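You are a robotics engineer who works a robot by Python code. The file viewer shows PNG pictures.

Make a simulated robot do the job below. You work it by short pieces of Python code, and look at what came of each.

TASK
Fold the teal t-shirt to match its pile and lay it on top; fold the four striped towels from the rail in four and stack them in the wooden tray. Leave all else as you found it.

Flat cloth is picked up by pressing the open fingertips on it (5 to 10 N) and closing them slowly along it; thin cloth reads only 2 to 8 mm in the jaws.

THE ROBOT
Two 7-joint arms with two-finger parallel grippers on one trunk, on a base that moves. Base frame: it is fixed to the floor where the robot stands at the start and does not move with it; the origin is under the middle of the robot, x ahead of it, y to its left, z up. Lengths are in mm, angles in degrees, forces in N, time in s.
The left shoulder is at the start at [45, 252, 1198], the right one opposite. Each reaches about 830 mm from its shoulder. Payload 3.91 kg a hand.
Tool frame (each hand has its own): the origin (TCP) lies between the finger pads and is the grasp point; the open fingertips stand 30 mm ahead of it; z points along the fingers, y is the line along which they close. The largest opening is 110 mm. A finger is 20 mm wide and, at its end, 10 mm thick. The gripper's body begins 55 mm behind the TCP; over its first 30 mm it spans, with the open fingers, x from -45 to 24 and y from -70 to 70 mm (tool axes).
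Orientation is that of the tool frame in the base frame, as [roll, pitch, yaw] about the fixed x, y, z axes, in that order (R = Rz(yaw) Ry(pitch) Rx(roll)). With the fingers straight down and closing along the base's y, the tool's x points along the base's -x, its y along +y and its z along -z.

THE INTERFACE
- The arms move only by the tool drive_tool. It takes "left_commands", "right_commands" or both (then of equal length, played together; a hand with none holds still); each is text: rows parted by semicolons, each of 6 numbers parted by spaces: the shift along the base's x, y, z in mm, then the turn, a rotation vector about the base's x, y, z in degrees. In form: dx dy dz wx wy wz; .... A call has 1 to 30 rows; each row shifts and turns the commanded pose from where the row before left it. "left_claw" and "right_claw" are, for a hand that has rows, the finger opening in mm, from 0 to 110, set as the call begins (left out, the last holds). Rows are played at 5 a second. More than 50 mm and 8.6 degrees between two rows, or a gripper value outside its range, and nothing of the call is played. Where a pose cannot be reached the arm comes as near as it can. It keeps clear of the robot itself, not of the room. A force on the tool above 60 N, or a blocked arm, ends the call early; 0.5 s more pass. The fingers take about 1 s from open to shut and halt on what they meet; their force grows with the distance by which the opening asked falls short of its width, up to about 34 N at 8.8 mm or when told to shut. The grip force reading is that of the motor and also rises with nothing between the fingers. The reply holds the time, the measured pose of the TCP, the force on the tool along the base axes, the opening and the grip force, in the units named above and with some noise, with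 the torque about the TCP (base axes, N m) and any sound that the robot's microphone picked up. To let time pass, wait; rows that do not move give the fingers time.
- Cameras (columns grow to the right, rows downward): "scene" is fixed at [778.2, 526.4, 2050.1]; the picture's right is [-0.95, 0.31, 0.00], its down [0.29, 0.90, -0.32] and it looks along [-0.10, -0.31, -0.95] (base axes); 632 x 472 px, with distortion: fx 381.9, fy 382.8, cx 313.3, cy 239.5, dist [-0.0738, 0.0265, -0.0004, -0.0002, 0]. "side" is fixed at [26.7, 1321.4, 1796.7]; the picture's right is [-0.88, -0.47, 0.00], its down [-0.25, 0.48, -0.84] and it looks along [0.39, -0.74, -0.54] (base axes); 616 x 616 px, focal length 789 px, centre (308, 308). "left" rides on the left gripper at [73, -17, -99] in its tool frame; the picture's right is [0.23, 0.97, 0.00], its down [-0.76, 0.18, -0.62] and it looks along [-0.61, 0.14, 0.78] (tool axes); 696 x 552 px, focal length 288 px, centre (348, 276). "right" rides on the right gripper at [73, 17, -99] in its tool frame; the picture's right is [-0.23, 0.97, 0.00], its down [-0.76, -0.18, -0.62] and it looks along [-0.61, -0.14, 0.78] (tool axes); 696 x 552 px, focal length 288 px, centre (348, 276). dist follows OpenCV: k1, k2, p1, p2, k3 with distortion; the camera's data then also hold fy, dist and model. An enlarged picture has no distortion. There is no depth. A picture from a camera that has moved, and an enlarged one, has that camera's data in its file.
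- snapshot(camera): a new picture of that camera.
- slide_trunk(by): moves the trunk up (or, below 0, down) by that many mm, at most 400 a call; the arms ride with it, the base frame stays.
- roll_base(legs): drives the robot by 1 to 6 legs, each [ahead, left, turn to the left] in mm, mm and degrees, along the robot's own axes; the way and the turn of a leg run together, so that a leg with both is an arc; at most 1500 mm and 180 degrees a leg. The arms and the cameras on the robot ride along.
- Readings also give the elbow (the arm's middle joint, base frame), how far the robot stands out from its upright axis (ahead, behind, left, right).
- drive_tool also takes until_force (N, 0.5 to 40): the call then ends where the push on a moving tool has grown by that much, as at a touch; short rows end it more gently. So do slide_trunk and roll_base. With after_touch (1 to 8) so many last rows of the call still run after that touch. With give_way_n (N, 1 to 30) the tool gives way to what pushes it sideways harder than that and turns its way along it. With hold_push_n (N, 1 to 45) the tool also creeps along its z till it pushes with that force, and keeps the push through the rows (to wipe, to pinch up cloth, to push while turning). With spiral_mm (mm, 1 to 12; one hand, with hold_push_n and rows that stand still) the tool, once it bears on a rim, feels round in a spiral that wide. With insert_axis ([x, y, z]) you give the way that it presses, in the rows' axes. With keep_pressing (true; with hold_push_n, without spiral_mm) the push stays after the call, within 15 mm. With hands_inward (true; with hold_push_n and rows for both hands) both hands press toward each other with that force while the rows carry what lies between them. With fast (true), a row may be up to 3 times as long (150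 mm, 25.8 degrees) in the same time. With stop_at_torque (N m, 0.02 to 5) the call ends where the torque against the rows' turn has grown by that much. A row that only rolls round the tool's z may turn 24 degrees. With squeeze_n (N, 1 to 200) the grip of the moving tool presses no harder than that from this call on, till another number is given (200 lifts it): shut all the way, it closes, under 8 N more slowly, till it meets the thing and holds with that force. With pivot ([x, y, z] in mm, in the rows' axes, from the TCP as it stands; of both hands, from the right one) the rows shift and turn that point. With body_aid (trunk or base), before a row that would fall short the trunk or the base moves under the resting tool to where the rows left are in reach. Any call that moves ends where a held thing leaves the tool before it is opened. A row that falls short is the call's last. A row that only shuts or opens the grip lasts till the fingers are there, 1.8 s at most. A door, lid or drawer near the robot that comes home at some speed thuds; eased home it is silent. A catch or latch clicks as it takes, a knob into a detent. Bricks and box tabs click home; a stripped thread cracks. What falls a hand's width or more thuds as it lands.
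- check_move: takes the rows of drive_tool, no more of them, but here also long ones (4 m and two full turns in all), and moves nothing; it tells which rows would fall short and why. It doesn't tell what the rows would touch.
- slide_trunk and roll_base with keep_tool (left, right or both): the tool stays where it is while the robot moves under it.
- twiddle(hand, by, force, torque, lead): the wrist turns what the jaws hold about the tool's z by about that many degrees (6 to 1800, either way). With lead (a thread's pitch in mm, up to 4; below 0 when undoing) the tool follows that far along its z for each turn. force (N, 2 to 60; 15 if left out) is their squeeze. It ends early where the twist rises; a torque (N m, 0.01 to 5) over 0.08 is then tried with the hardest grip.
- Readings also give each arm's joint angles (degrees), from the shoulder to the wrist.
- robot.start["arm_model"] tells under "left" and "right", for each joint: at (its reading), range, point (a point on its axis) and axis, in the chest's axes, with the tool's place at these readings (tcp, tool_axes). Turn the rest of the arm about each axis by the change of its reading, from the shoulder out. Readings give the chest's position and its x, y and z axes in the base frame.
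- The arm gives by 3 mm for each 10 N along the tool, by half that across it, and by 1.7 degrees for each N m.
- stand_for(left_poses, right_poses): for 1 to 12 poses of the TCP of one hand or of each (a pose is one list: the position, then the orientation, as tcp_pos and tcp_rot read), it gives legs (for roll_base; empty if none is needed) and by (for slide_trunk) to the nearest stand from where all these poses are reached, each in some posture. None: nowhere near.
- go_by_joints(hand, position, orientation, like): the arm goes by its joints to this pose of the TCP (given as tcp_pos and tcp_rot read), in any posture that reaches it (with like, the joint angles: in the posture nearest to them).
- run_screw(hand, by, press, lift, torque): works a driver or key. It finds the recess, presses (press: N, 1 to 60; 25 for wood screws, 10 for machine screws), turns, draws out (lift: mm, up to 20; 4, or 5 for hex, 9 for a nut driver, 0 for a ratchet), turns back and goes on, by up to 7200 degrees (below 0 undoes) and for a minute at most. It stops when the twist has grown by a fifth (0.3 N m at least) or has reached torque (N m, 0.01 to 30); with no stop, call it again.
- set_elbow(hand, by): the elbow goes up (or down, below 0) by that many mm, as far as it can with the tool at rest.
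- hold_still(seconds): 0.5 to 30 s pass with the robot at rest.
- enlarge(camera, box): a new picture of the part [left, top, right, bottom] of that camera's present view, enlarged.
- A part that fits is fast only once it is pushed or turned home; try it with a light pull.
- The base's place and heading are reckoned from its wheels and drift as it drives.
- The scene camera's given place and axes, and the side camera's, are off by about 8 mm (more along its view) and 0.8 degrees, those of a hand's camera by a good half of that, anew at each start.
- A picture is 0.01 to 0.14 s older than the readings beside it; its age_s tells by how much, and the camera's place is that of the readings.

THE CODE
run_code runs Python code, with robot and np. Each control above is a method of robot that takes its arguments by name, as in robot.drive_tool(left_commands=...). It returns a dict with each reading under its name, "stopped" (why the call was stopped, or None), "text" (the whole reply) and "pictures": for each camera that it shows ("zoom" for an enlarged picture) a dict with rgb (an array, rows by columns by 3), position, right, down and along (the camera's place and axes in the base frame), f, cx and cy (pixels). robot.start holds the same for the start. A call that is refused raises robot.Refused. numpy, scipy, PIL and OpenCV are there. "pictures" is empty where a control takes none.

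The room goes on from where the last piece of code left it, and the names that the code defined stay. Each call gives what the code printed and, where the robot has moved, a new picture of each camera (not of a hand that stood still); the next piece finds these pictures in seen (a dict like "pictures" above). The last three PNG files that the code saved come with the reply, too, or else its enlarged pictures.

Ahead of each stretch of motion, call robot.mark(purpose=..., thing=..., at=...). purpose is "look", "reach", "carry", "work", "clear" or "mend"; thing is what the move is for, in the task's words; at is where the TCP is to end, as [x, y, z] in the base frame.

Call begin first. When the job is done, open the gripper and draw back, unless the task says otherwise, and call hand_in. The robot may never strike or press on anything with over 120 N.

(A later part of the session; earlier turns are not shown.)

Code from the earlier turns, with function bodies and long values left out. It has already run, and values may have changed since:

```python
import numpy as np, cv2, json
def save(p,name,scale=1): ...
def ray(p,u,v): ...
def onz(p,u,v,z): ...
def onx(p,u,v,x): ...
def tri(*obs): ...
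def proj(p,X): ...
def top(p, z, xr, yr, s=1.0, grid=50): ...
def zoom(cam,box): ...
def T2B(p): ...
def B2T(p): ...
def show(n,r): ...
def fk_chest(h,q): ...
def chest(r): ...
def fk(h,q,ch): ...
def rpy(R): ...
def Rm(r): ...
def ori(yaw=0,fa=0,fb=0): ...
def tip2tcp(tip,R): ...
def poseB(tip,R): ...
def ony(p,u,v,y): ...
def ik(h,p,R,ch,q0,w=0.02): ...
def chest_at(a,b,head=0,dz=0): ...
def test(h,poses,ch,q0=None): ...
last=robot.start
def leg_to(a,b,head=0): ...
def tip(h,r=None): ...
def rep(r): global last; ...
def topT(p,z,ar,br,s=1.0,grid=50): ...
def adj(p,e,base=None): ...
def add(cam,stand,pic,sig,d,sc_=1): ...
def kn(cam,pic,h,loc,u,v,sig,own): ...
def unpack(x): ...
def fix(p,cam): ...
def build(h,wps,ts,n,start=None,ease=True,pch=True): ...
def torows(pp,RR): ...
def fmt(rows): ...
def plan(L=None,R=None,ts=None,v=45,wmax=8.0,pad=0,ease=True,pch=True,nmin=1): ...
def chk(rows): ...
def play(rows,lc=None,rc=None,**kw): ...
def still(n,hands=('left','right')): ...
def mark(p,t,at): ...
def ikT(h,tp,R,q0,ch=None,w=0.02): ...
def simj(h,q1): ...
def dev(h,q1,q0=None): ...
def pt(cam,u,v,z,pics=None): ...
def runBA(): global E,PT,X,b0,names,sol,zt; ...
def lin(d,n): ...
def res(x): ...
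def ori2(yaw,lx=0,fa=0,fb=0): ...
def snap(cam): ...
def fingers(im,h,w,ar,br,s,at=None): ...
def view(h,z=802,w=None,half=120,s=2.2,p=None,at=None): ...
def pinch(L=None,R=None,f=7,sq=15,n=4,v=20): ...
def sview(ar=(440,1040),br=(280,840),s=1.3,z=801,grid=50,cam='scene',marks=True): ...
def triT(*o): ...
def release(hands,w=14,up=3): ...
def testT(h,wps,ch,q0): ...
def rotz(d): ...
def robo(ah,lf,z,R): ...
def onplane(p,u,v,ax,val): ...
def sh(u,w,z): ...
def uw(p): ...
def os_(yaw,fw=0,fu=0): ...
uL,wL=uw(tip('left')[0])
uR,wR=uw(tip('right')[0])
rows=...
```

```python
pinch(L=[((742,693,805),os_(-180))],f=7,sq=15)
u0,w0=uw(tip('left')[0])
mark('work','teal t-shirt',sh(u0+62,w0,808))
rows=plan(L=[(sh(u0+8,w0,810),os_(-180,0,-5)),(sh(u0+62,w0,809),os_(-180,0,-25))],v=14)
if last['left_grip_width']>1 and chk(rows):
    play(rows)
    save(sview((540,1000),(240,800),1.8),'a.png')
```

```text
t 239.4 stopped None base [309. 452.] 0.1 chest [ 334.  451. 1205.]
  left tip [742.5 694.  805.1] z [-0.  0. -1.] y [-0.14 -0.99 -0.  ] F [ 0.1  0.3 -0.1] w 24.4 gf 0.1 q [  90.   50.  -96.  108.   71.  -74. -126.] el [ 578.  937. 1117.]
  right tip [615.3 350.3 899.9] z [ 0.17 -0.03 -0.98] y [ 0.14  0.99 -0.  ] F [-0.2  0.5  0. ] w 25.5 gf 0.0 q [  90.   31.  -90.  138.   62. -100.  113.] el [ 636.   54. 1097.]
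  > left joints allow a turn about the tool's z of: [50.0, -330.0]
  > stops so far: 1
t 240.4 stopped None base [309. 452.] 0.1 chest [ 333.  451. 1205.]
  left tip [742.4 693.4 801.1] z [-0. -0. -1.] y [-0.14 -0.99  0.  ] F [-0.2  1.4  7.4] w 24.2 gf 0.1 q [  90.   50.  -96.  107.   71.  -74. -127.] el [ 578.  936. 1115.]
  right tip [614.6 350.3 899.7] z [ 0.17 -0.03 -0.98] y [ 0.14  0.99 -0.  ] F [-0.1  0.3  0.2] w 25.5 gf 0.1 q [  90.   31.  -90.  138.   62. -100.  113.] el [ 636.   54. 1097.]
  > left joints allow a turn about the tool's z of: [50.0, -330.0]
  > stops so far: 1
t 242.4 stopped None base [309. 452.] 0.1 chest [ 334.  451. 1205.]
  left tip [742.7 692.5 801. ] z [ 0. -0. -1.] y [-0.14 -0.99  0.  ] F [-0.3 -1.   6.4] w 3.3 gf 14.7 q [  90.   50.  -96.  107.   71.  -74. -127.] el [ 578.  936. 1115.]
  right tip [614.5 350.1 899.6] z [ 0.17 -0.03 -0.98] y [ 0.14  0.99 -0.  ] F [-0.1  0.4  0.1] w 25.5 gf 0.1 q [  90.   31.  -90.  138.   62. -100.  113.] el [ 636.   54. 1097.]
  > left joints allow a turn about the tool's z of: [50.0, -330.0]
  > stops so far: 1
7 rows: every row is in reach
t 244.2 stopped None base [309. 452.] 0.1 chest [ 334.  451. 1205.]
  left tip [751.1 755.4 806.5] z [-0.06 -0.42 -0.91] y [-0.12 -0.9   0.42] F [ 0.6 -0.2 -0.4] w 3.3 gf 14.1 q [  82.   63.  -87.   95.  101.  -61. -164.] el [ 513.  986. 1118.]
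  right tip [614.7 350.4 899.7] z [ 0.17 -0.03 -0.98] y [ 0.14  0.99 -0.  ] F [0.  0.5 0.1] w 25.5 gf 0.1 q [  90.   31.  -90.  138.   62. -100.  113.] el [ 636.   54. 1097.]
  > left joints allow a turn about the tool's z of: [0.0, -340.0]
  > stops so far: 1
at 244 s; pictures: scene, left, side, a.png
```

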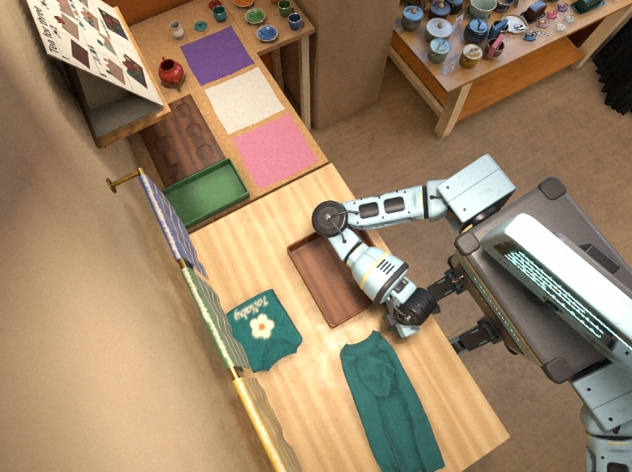

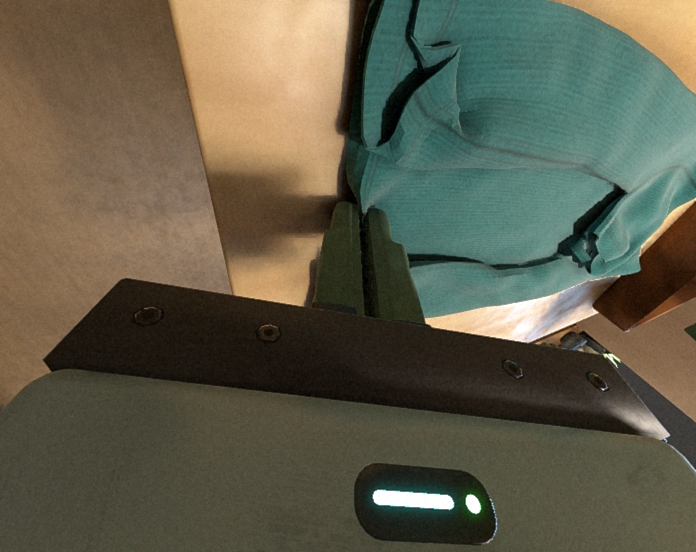

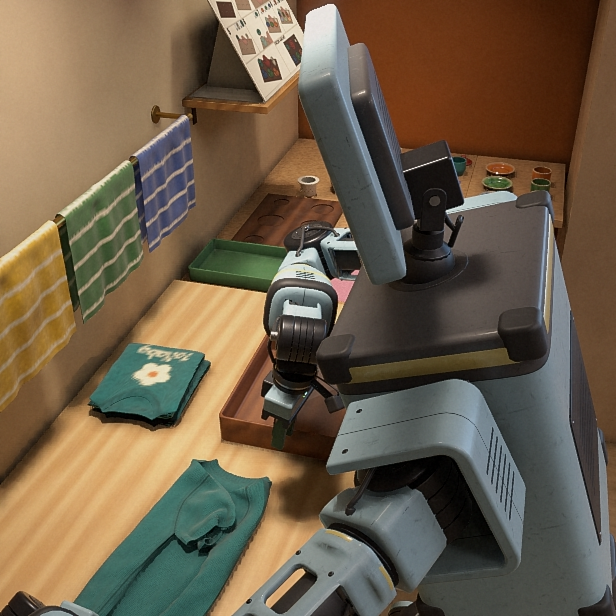

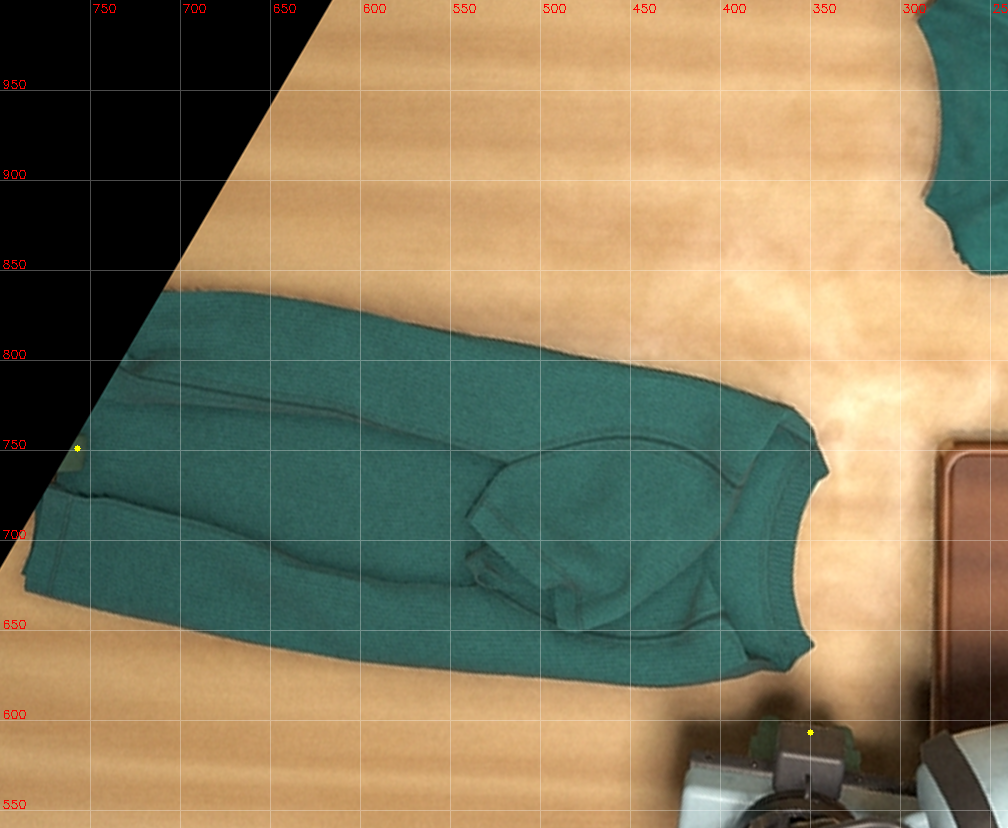

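```python
mark('clear','teal t-shirt',(751,755,810))
release(('left',),w=18,up=2)
mark('reach','teal t-shirt',(762,358,825))
rows=plan(L=[((754,772,850),os_(-178,0,-20)),((762,560,900),os_(-178,0,-5)),((763,375,860),os_(-178,-3)),((763,358,826),os_(-178,-3))],
          R=[((616,351,898),os_(0,10)),((622,354,885),os_(0,10)),((634,359,850),os_(0,9)),((638,360,826),os_(0,9))])
if chk(rows):
    play(rows,lc=26,rc=26)
    save(np.hstack([view('left',805,half=70,s=4),view('right',805,half=70,s=4)]),'a.png')
    save(sview((540,1000),(240,800),1.8),'b.png')
```

```text
t 245.1 stopped None base [309. 452.] 0.1 chest [ 334.  451. 1205.]
  left tip [751.  755.2 808. ] z [-0.06 -0.41 -0.91] y [-0.12 -0.9   0.42] F [ 0.5  0.2 -0.1] w 18.3 gf 0.1 q [  82.   63.  -87.   95.  101.  -61. -164.] el [ 513.  986. 1118.]
  right tip [614.8 350.3 899.6] z [ 0.17 -0.03 -0.98] y [ 0.14  0.99 -0.  ] F [-0.1  0.3  0. ] w 25.5 gf 0.1 q [  90.   31.  -90.  138.   62. -100.  113.] el [ 636.   54. 1097.]
  > left joints allow a turn about the tool's z of: [10.0, -340.0]
  > stops so far: 1
15 rows: every row is in reach
t 248.6 stopped None base [309. 452.] 0.1 chest [ 334.  451. 1205.]
  left tip [763.  358.5 826. ] z [-0.05  0.01 -1.  ] y [-0.1 -1.  -0. ] F [-0.1  0.4 -0.1] w 26.2 gf 0.1 q [  93.   -6.  -95.   67.   79.  -82. -111.] el [ 668.  641. 1103.]
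  right tip [638.4 360.2 826.3] z [ 0.16 -0.02 -0.99] y [0.14 0.99 0.  ] F [-0.   0.3  0.2] w 25.5 gf 0.0 q [ 84.  30. -96. 127.  52. -92. 106.] el [ 623.   57. 1063.]
  > left joints allow a turn about the tool's z of: [60.0, -290.0]
  > right joints allow a turn about the tool's z of: [90.0, -310.0]
  > stops so far: 1
at 249 s; pictures: scene, right, left, side, a.png, b.png
```

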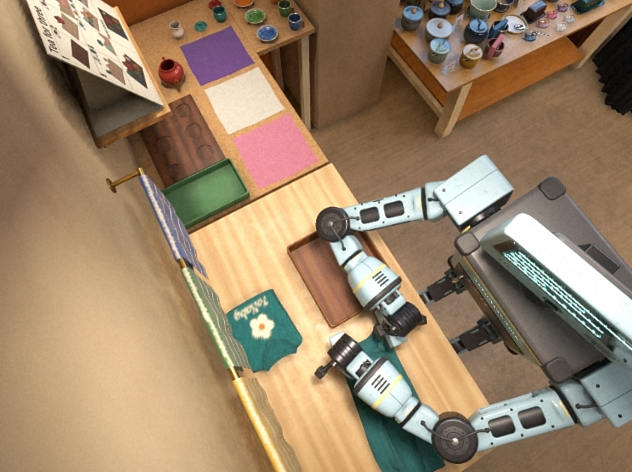

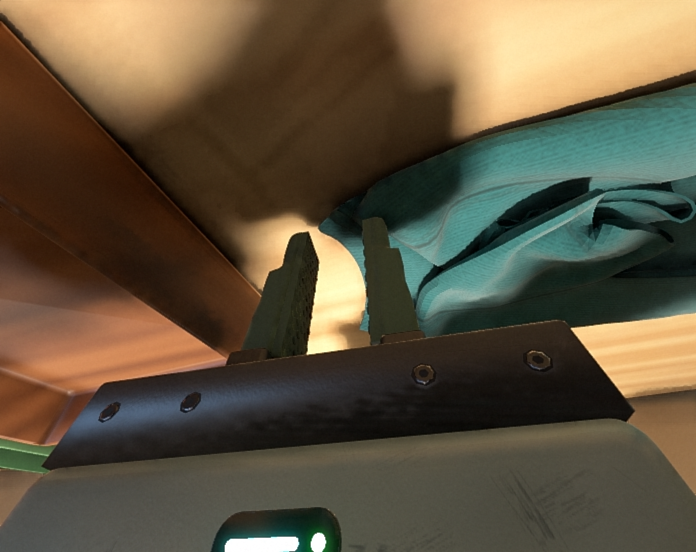

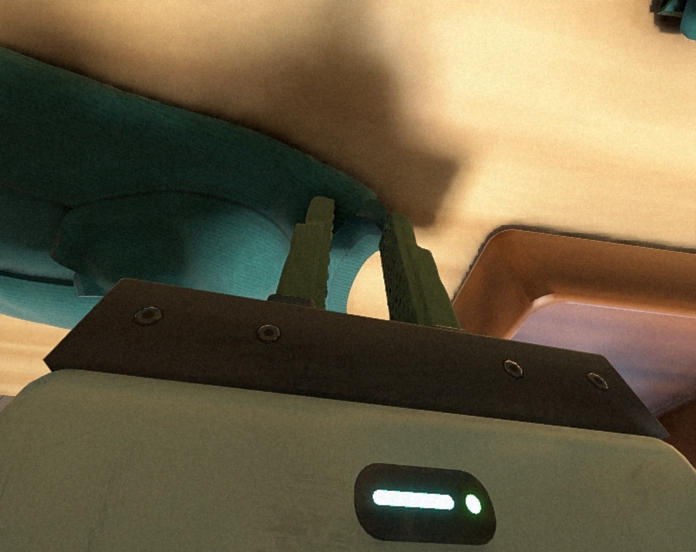

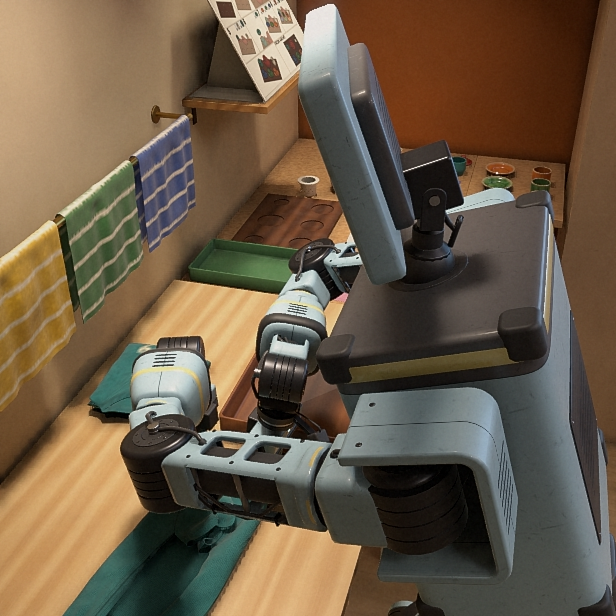

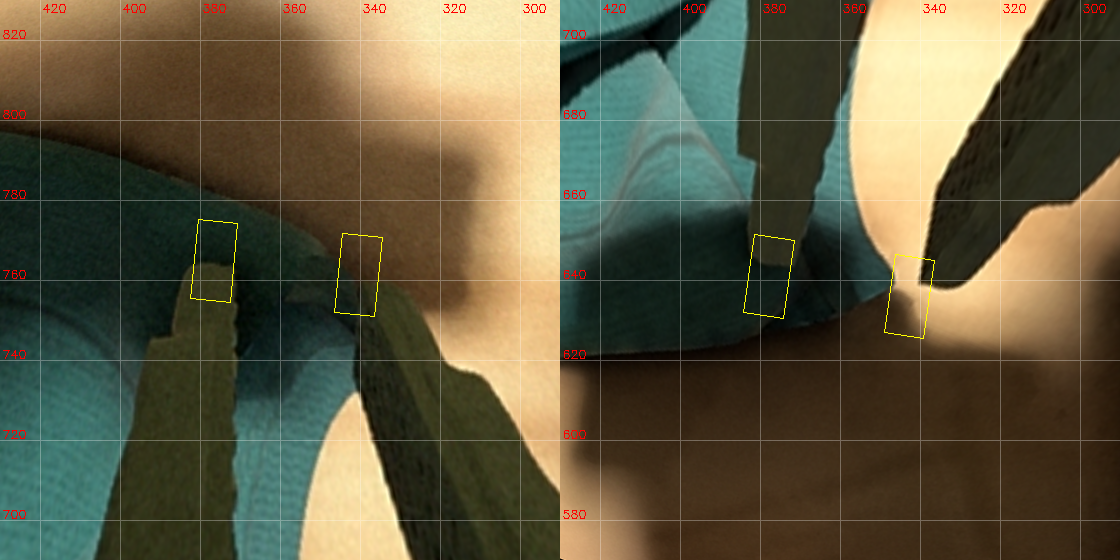

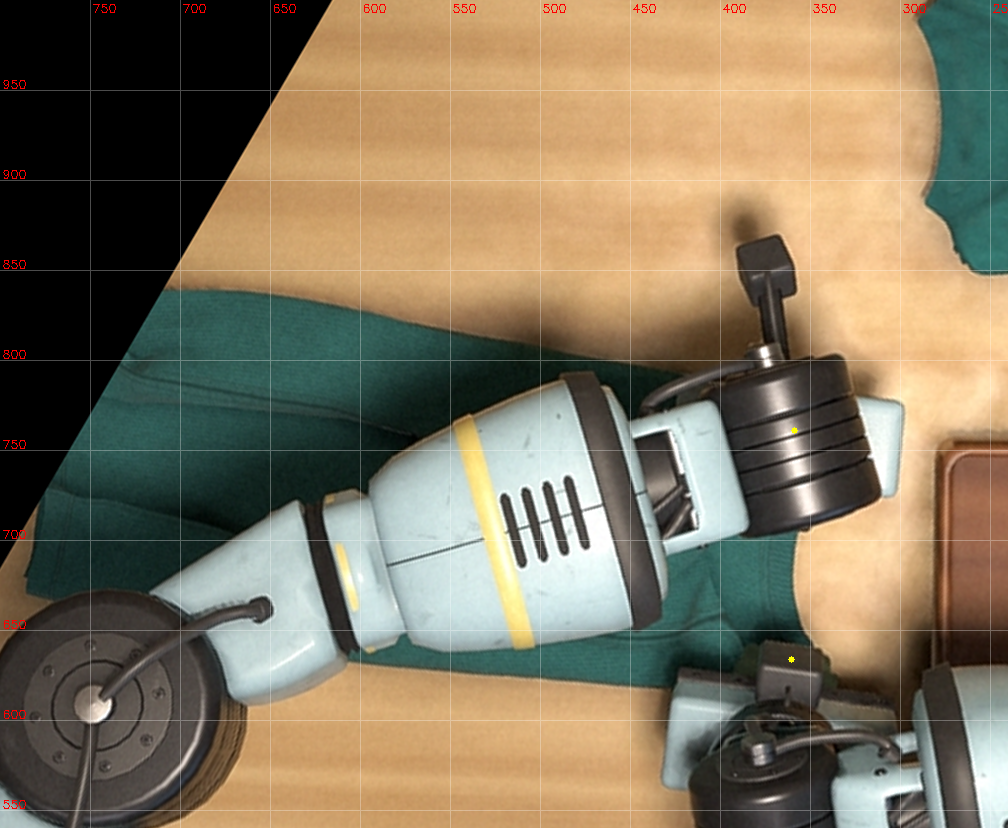

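```python
pinch(L=[((762,354,805),os_(-178,-3))],R=[((639,359,803),os_(0,9))],f=7,sq=17)
uL,wL=uw(tip('left')[0]);uR,wR=uw(tip('right')[0]);print(uL,wL,uR,wR)
mark('work','teal t-shirt',sh(uR+415,wR,830))
rows=plan(L=[(sh(uL+18,wL,835),os_(-178,-3,0)),(sh(uL+105,wL,915),os_(-178,-3,-2)),(sh(uL+205,wL,962),os_(-178,-3,-5))],
          R=[(sh(uR+18,wR,835),os_(0,9,0)),(sh(uR+105,wR,915),os_(0,9,0)),(sh(uR+205,wR,962),os_(0,9,0))],v=28)
if last['left_grip_width']>1 and last['right_grip_width']>1 and chk(rows):
    play(rows)
    save(sview((540,1000),(280,840),1.8),'a.png')
```

```text
t 249.4 stopped None base [309. 452.] 0.1 chest [ 334.  451. 1206.]
  left tip [761.8 353.4 805.4] z [-0.05  0.01 -1.  ] y [-0.11 -0.99 -0.  ] F [0.1 0.5 1.9] w 26.2 gf 0.6 q [  91.   -7.  -96.   64.   78.  -80. -113.] el [ 662.  632. 1092.]
  right tip [638.8 358.7 804. ] z [ 0.15 -0.02 -0.99] y [0.14 0.99 0.  ] F [0.2 0.2 2.2] w 25.5 gf 0.1 q [ 82.  30. -98. 125.  50. -88. 106.] el [ 619.   56. 1057.]
  > left joints allow a turn about the tool's z of: [60.0, -300.0]
  > right joints allow a turn about the tool's z of: [100.0, -310.0]
  > stops so far: 1
t 250.5 stopped None base [309. 452.] 0.1 chest [ 333.  451. 1206.]
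  left tip [762.2 353.9 803.6] z [-0.05  0.01 -1.  ] y [-0.11 -0.99 -0.01] F [-0.9  1.4  7. ] w 26.4 gf 0.5 q [  91.   -7.  -96.   64.   78.  -80. -113.] el [ 662.  631. 1091.]
  right tip [638.7 359.1 803.1] z [ 0.15 -0.02 -0.99] y [0.14 0.99 0.01] F [ 0.4 -0.5  6.3] w 25.3 gf 0.1 q [ 82.  30. -98. 125.  50. -88. 106.] el [ 618.   56. 1056.]
  > left joints allow a turn about the tool's z of: [60.0, -300.0]
  > right joints allow a turn about the tool's z of: [100.0, -310.0]
  > stops so far: 1
t 256.1 stopped None base [309. 452.] 0.1 chest [ 333.  452. 1206.]
  left tip [761.9 353.7 803.6] z [-0.05  0.   -1.  ] y [-0.11 -0.99  0.  ] F [-0.4  0.9  6.7] w 3.5 gf 17.9 q [  91.   -7.  -96.   64.   77.  -80. -113.] el [ 662.  632. 1090.]
  right tip [639.1 359.7 802.9] z [ 0.15 -0.02 -0.99] y [0.14 0.99 0.  ] F [-0.2  1.9  7.1] w 0.0 gf 6.2 q [ 82.  30. -98. 125.  50. -88. 105.] el [ 619.   57. 1055.]
  > left joints allow a turn about the tool's z of: [60.0, -300.0]
  > right joints allow a turn about the tool's z of: [100.0, -310.0]
  > stops so far: 1
62.0 76.0 51.0 -46.0
at 256 s; pictures: scene, right, left, side
```

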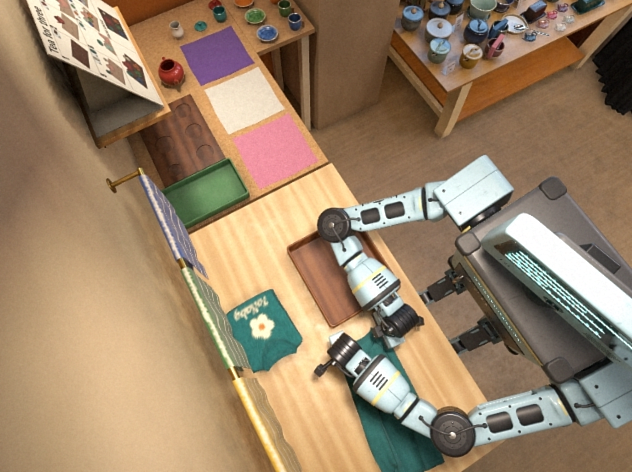

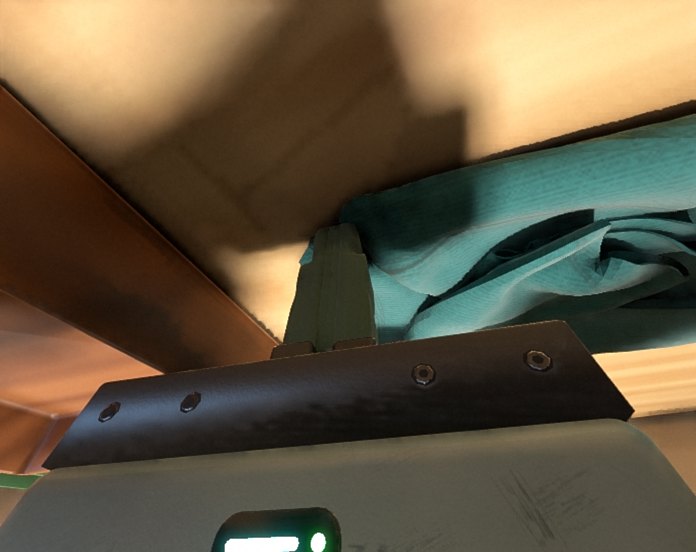

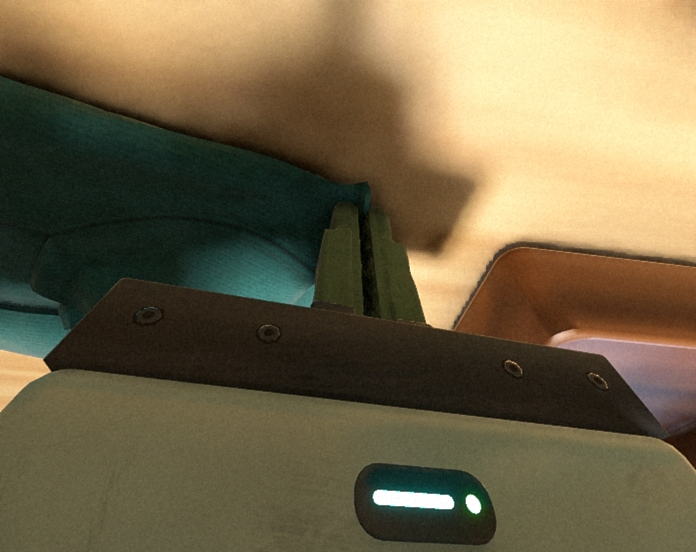

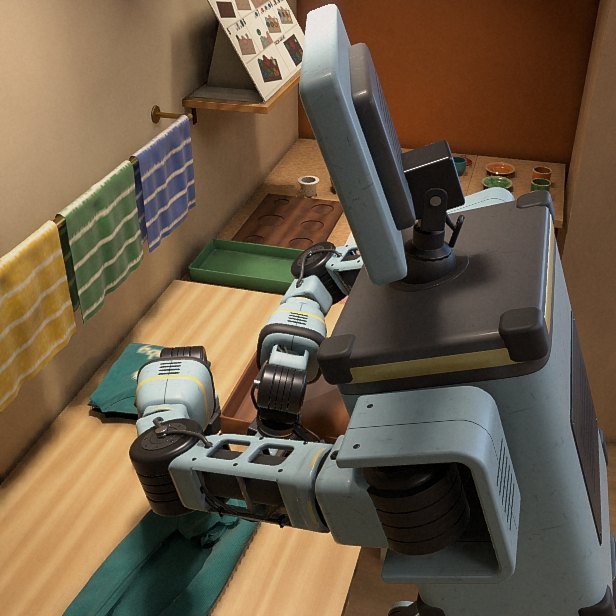

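```python
mark('mend','teal t-shirt',(642,354,816))
play(plan(R=[((640,358,812),os_(0,8,2)),((642,354,818),os_(0,6,7))],v=8))
play(still(2,('right',)),rc=28)
save(view('right',805,half=60,s=6),'a.png')
save(zoom('right',[270,160,450,320]),'b.png',1.3)
```

```text
t 257.4 stopped None base [309. 452.] 0.1 chest [ 334.  451. 1206.]
  left tip [762.1 353.6 803.6] z [-0.05  0.   -1.  ] y [-0.11 -0.99  0.  ] F [-0.7  0.7  6.7] w 3.5 gf 18.5 q [  91.   -7.  -96.   64.   77.  -80. -113.] el [ 662.  632. 1090.]
  right tip [642.  353.2 815.8] z [ 0.12  0.11 -0.99] y [0.13 0.98 0.12] F [-0.2  0.5  0. ] w 0.0 gf 5.7 q [ 82.  37. -95. 127.  52. -81. 101.] el [ 602.   23. 1064.]
  > right joints allow a turn about the tool's z of: [110.0, -310.0]
  > stops so far: 1
t 258.1 stopped None base [309. 452.] 0.1 chest [ 334.  451. 1206.]
  left tip [762.1 353.6 803.6] z [-0.05  0.01 -1.  ] y [-0.11 -0.99 -0.  ] F [-0.8  1.   6.8] w 3.5 gf 17.2 q [  91.   -7.  -96.   64.   77.  -80. -113.] el [ 662.  632. 1090.]
  right tip [641.7 353.4 816.3] z [ 0.12  0.11 -0.99] y [0.13 0.98 0.12] F [-0.1  0.2 -0.1] w 27.9 gf 0.0 q [ 82.  37. -95. 128.  52. -81. 101.] el [ 602.   23. 1064.]
  > right joints allow a turn about the tool's z of: [110.0, -310.0]
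  > stops so far: 1
at 258 s; pictures: scene, right, side, a.png, b.png
```

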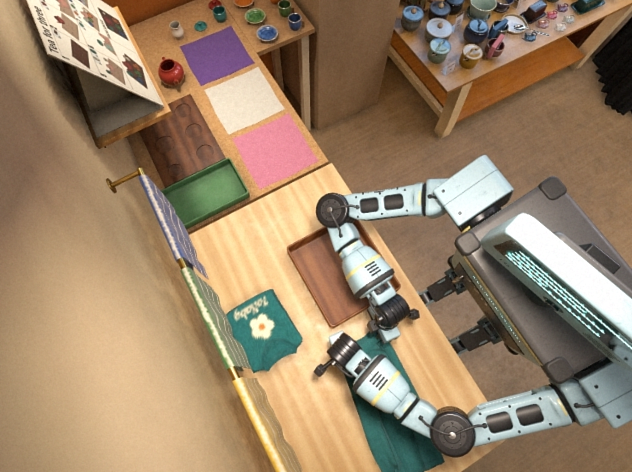

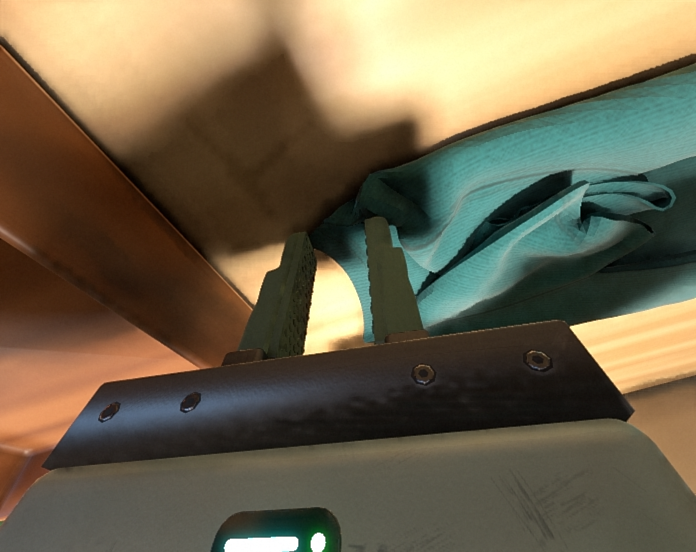

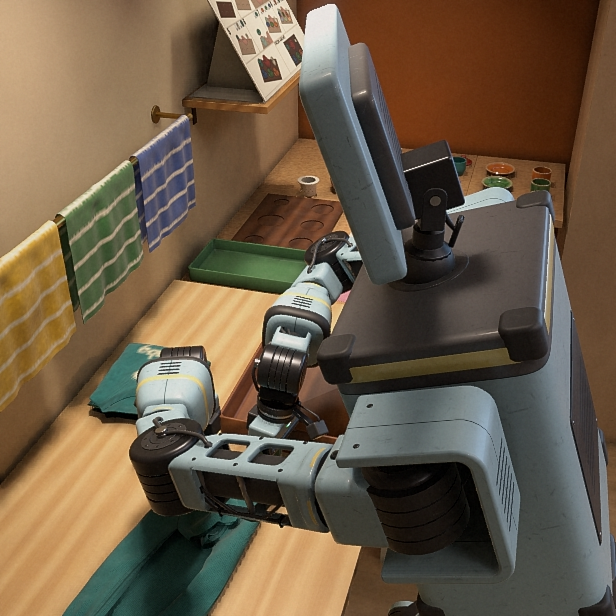

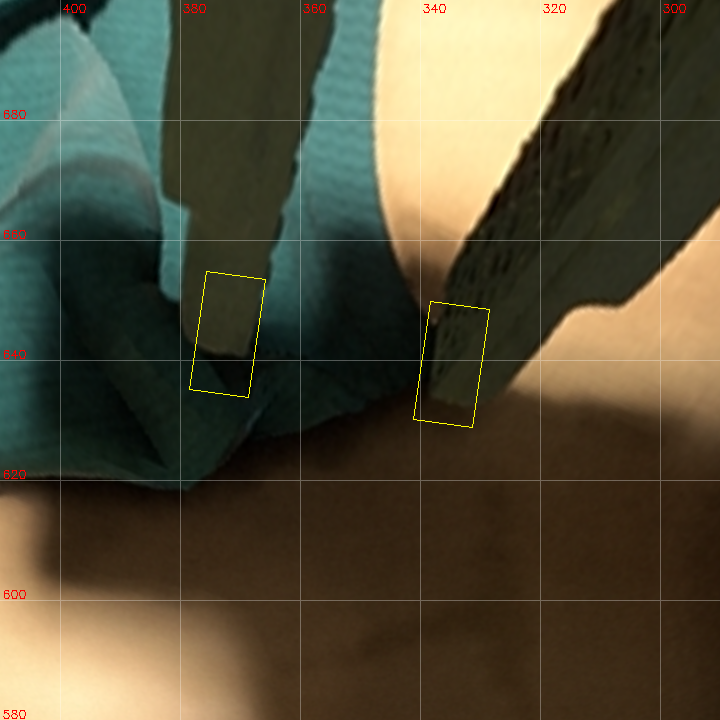

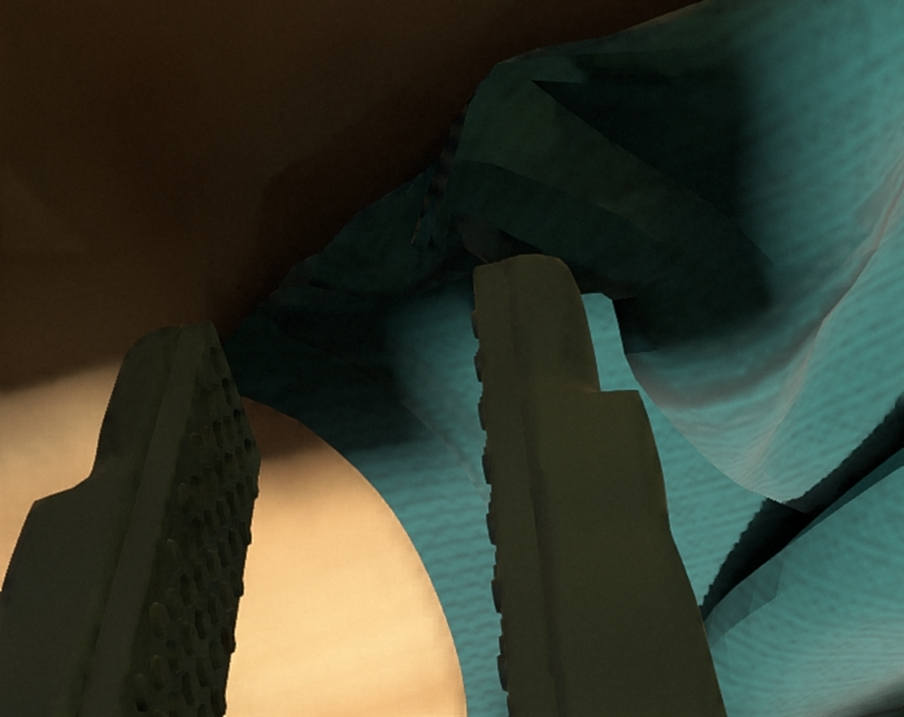

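```python
pinch(R=[((644,349,803),os_(0,5,6))],f=8,sq=17)
uR,wR=uw(tip('right')[0]);print(uR,wR)
mark('work','teal t-shirt',sh(uR+415,wR,830))
rows=plan(L=[(sh(uL+18,wL,835),os_(-178,-3,0)),(sh(uL+105,wL,915),os_(-178,-3,-2)),(sh(uL+205,wL,962),os_(-178,-3,-5))],
          R=[(sh(uR+20,wR,835),os_(0,7,5)),(sh(uR+111,wR,915),os_(0,9,3)),(sh(uR+213,wR,962),os_(0,9,2))],v=28)
if last['left_grip_width']>1 and last['right_grip_width']>1 and chk(rows):
    play(rows)
    save(sview((540,1000),(280,840),1.8),'a.png')
```

```text
t 258.7 stopped None base [309. 452.] 0.1 chest [ 334.  451. 1206.]
  left tip [762.1 353.6 803.6] z [-0.05  0.01 -1.  ] y [-0.11 -0.99 -0.  ] F [-0.9  0.9  6.7] w 3.5 gf 17.9 q [  91.   -7.  -96.   64.   77.  -80. -113.] el [ 662.  632. 1090.]
  right tip [643.7 348.6 802.6] z [ 0.1   0.09 -0.99] y [0.14 0.98 0.1 ] F [-0.3  0.2  1. ] w 27.9 gf 0.0 q [ 81.  37. -95. 125.  52. -80. 100.] el [ 600.   23. 1060.]
  > right joints allow a turn about the tool's z of: [120.0, -300.0]
  > stops so far: 1
t 259.7 stopped None base [309. 452.] 0.1 chest [ 333.  451. 1206.]
  left tip [762.  353.6 803.6] z [-0.05  0.01 -1.  ] y [-0.11 -0.99  0.  ] F [-0.2  1.   7.3] w 3.5 gf 18.0 q [  91.   -7.  -96.   64.   77.  -80. -113.] el [ 662.  632. 1090.]
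  right tip [644.3 348.6 801.1] z [ 0.1   0.09 -0.99] y [0.14 0.98 0.11] F [ 0.1 -1.   7.8] w 27.9 gf 0.2 q [ 81.  37. -95. 125.  52. -80.  99.] el [ 599.   23. 1059.]
  > right joints allow a turn about the tool's z of: [120.0, -300.0]
  > stops so far: 1
t 262.0 stopped None base [309. 452.] 0.1 chest [ 333.  452. 1206.]
  left tip [762.  353.6 803.6] z [-0.05  0.   -1.  ] y [-0.11 -0.99  0.  ] F [-0.2  0.9  7. ] w 3.5 gf 18.2 q [  91.   -7.  -96.   64.   77.  -80. -113.] el [ 662.  632. 1090.]
  right tip [644.9 350.1 802. ] z [ 0.1   0.09 -0.99] y [0.13 0.99 0.11] F [0.4 1.  9.1] w 1.8 gf 17.4 q [ 81.  37. -95. 125.  52. -80.  99.] el [ 599.   24. 1058.]
  > right joints allow a turn about the tool's z of: [120.0, -300.0]
  > stops so far: 1
42.0 -39.0
11 rows: every row is in reach
t 264.6 stopped None base [309. 452.] 0.1 chest [ 334.  452. 1206.]
  left tip [790.4 556.8 959. ] z [-0.07 -0.08 -0.99] y [-0.1  -0.99  0.08] F [ 0.4  0.2 -0.4] w 3.5 gf 17.9 q [ 102.   30.  -84.   97.   89.  -91. -119.] el [ 655.  843. 1164.]
  right tip [674.8 560.1 959. ] z [ 0.15  0.01 -0.99] y [0.14 0.99 0.03] F [0.  0.2 0. ] w 1.5 gf 17.4 q [100.  -4. -85.  99.  72. -98. 109.] el [ 677.  253. 1144.]
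  > left joints allow a turn about the tool's z of: [50.0, -290.0]
  > right joints allow a turn about the tool's z of: [70.0, -280.0]
  > stops so far: 1
at 265 s; pictures: scene, right, left, side, a.png
```

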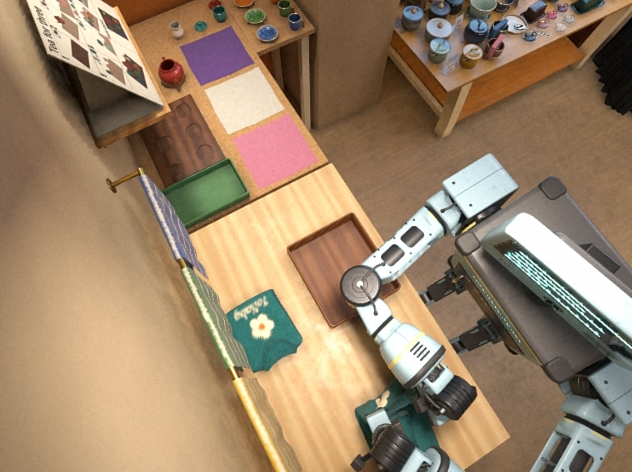

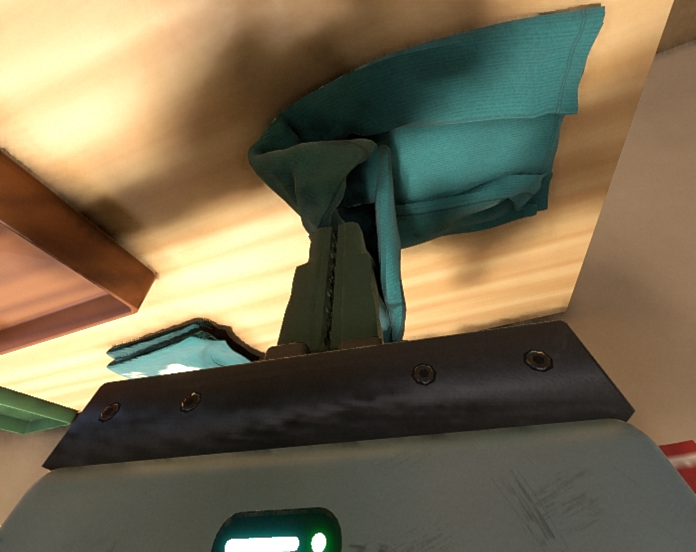

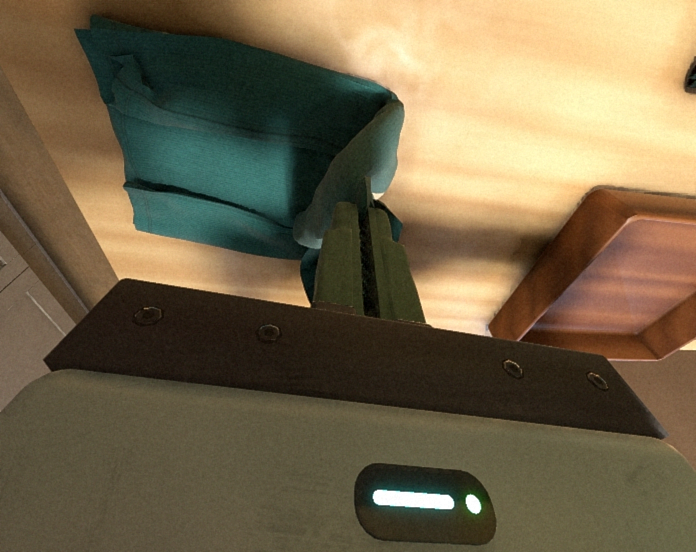

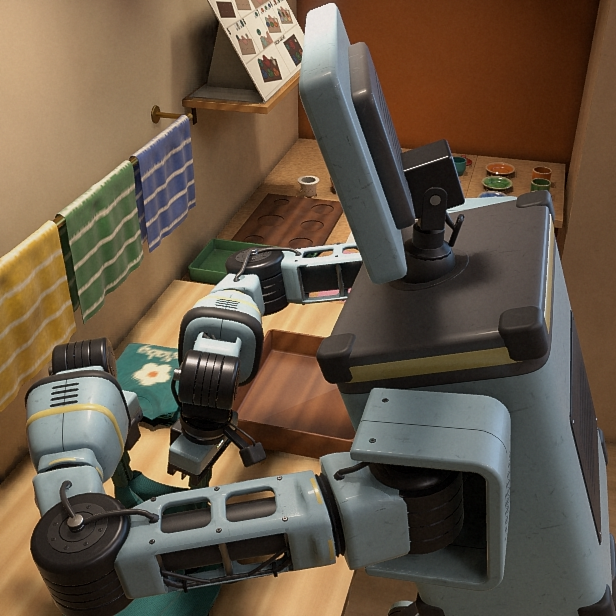

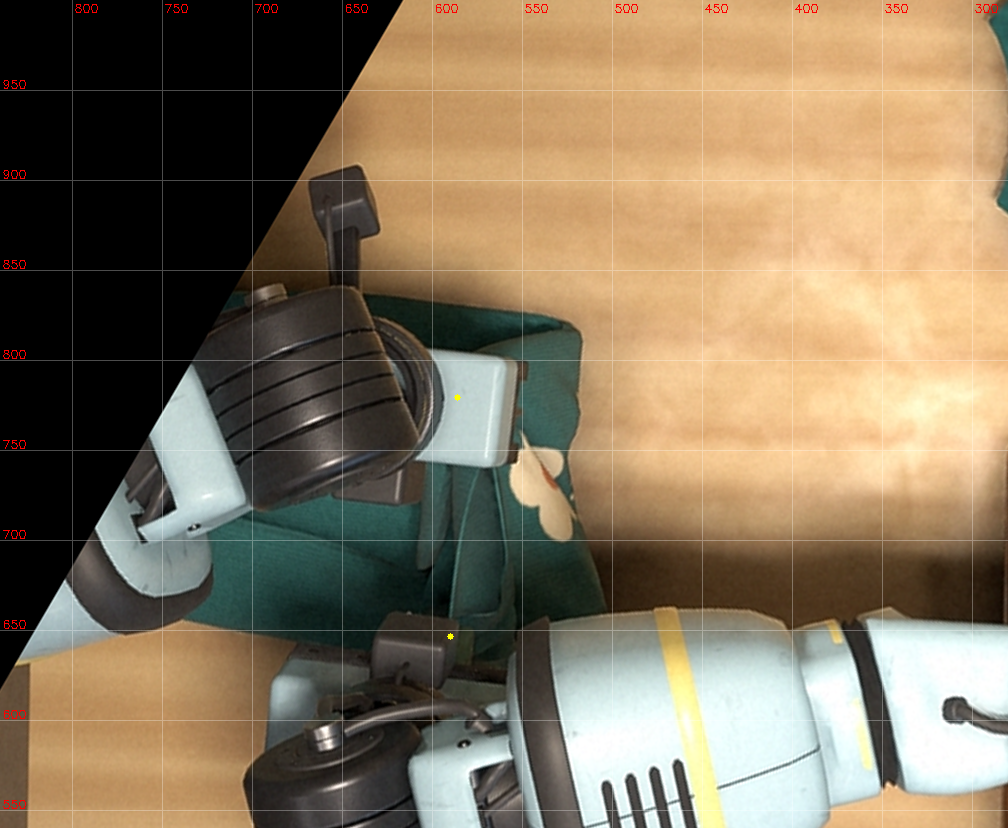

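```python
ch=chest_at(262,575,10)
testT('right',[(sh(uR+213,wR,962),os_(0,9,2)),(sh(uR+425,wR,828),os_(0,9,-8))],ch,last['right_joint angles'])
testT('left',[(sh(uL+205,wL,962),os_(-178,-3,-5)),(sh(uL+405,wL,828),os_(-178,-3,-18))],ch,last['left_joint angles'])
print(np.hypot(470-262,790-575))
```

```text
right [675. 561. 962.] err 0.0 [ 99.  29. -82. 121.  74. -98. 108.] elbow [ 669.  253. 1143.] d 367
  right [704. 771. 828.] err 0.0 [ 91. -17. -94.  56.  65. -90.  93.] elbow [ 617.  507. 1096.] d 593
  left [790. 557. 962.] err 0.0 [ 105.  -10.  -85.   53.   89.  -90. -133.] elbow [ 594.  800. 1175.] d 600
  left [818. 755. 828.] err 0.0 [  90.   15.  -82.   53.   91.  -78. -161.] elbow [ 560.  940. 1092.] d 599
299.1471209956733
at 265 s; pictures: none, as the robot has not moved
```

```python
r=rep(robot.roll_base(legs=[leg_to(262,575,10)],keep_tool='both'))
if not r['stopped']:
    rows=plan(L=[(sh(uL+305,wL,912),os_(-178,-3,-12)),(sh(uL+385,wL,842),os_(-178,-3,-18))],
          R=[(sh(uR+318,wR,912),os_(0,9,-4)),(sh(uR+402,wR,842),os_(0,9,-8))],v=24)
    if chk(rows):
        play(rows)
        save(sview((580,900),(480,840),2.8),'a.png')
        save(np.hstack([view('left',815,half=120,s=2.5),view('right',815,half=120,s=2.5)]),'b.png')
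```

```text
t 268.4 stopped None base [263. 576.] 10.0 chest [ 286.  579. 1206.]
  left tip [789.2 559.3 959.4] z [-0.07 -0.08 -0.99] y [-0.09 -0.99  0.08] F [ 0.2  0.4 -0.4] w 3.5 gf 17.0 q [ 105.  -10.  -86.   53.   89.  -90. -133.] el [ 593.  800. 1175.]
  right tip [673.9 561.8 958.1] z [ 0.15  0.01 -0.99] y [0.14 0.99 0.03] F [-0.   0.4  0.2] w 1.5 gf 18.2 q [ 98.  29. -82. 121.  74. -98. 108.] el [ 668.  254. 1143.]
  > stops so far: 1
11 rows: every row is in reach
t 271.0 stopped None base [263. 576.] 10.0 chest [ 286.  579. 1206.]
  left tip [815.9 735.9 841.8] z [-0.09 -0.3  -0.95] y [-0.09 -0.95  0.31] F [ 0.2  0.3 -0.1] w 3.5 gf 18.3 q [  91.   14.  -81.   55.   90.  -79. -158.] el [ 562.  934. 1097.]
  right tip [700.6 748.1 842.3] z [ 0.14 -0.16 -0.98] y [ 0.15  0.98 -0.14] F [-0.2  0.4  0.3] w 1.5 gf 17.8 q [ 92. -11. -93.  66.  66. -92.  97.] el [ 633.  479. 1100.]
  > left joints allow a turn about the tool's z of: [10.0, -330.0]
  > right joints allow a turn about the tool's z of: [80.0, -270.0]
  > stops so far: 1
at 271 s; pictures: scene, right, left, side, a.png, b.png
```

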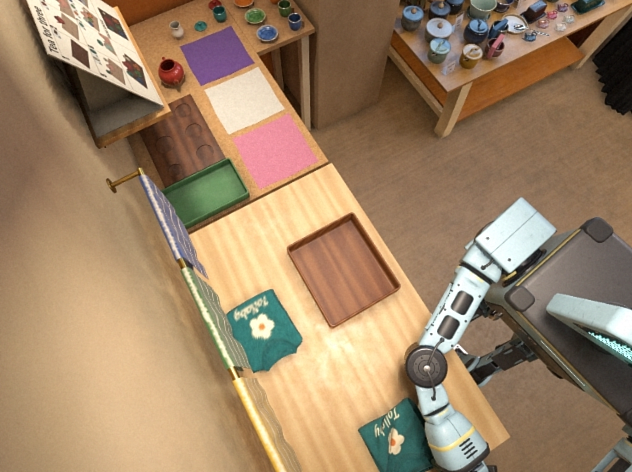

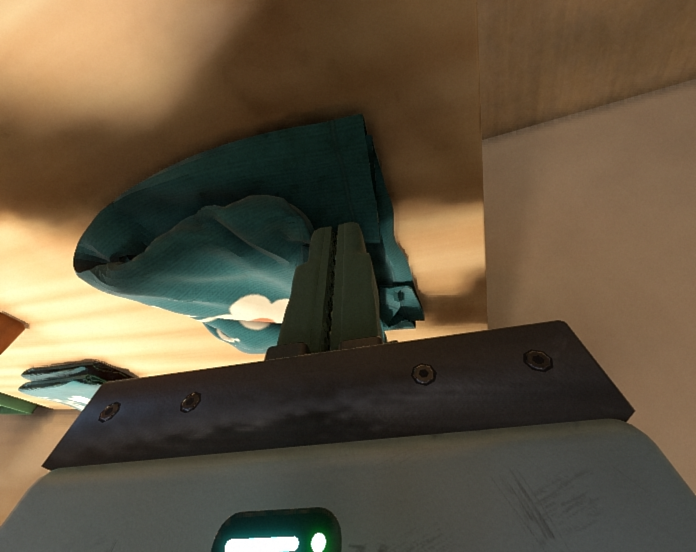

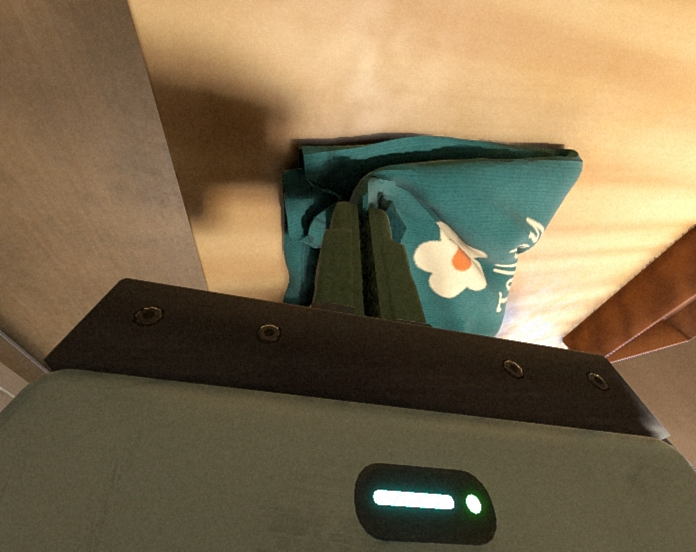

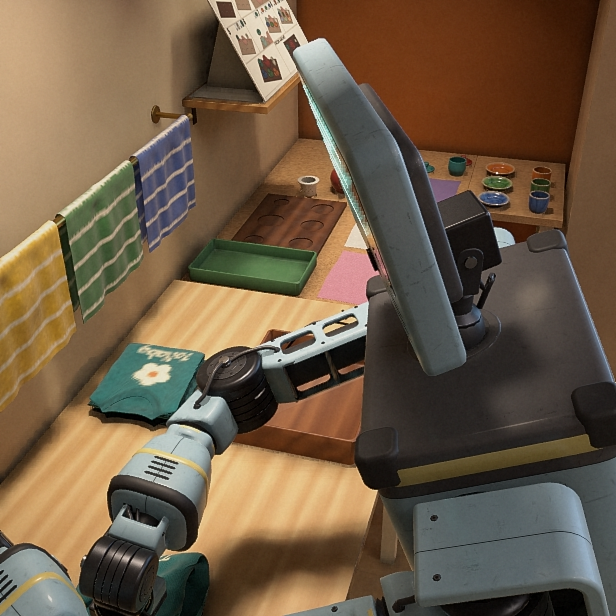

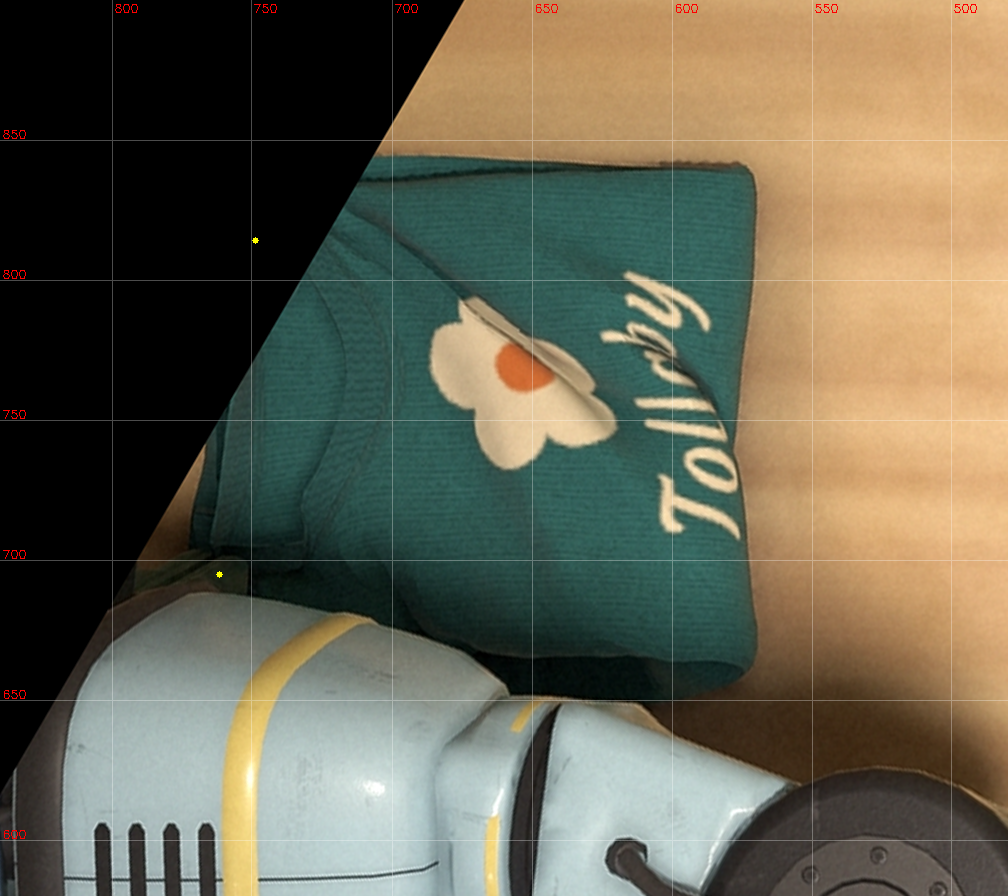

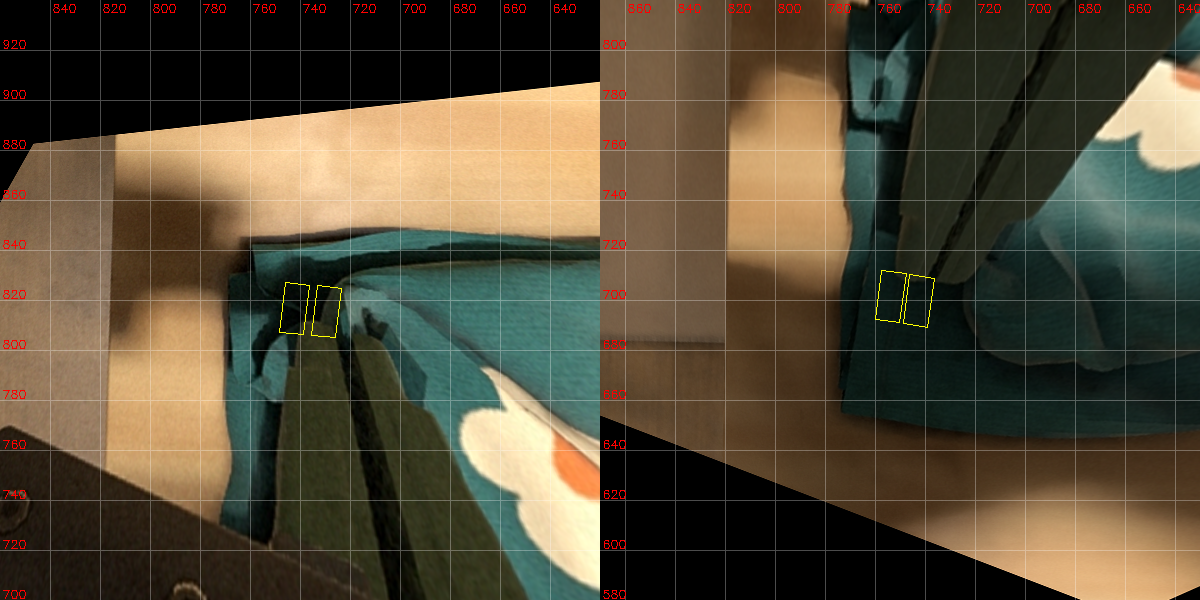

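```python
rows=plan(L=[((812,777,828),ori(-178,-3,-22))],R=[((694,782,826),ori(-2,8,-5))],v=9)
if chk(rows):
    play(rows)
    save(sview((580,900),(480,840),2.8,z=815),'a.png')
    save(np.hstack([view('left',815,half=120,s=2.5),view('right',815,half=120,s=2.5)]),'b.png')
```

```text
7 rows: every row is in reach
t 273.1 stopped None base [263. 576.] 10.0 chest [ 286.  579. 1206.]
  left tip [811.8 775.8 828.3] z [-0.05 -0.37 -0.93] y [ 0.05 -0.93  0.37] F [ 0.2  0.2 -0.2] w 3.5 gf 18.1 q [  88.   21.  -80.   59.   93.  -75. -155.] el [ 542.  972. 1087.]
  right tip [694.3 781.8 825.6] z [ 0.14 -0.09 -0.99] y [ 0.04  1.   -0.09] F [0.1 0.3 0.3] w 1.5 gf 18.2 q [ 91. -16. -94.  59.  65. -87.  90.] el [ 618.  502. 1095.]
  > left joints allow a turn about the tool's z of: [10.0, -330.0]
  > right joints allow a turn about the tool's z of: [90.0, -260.0]
  > stops so far: 1
at 274 s; pictures: scene, right, left, side, a.png, b.png
```

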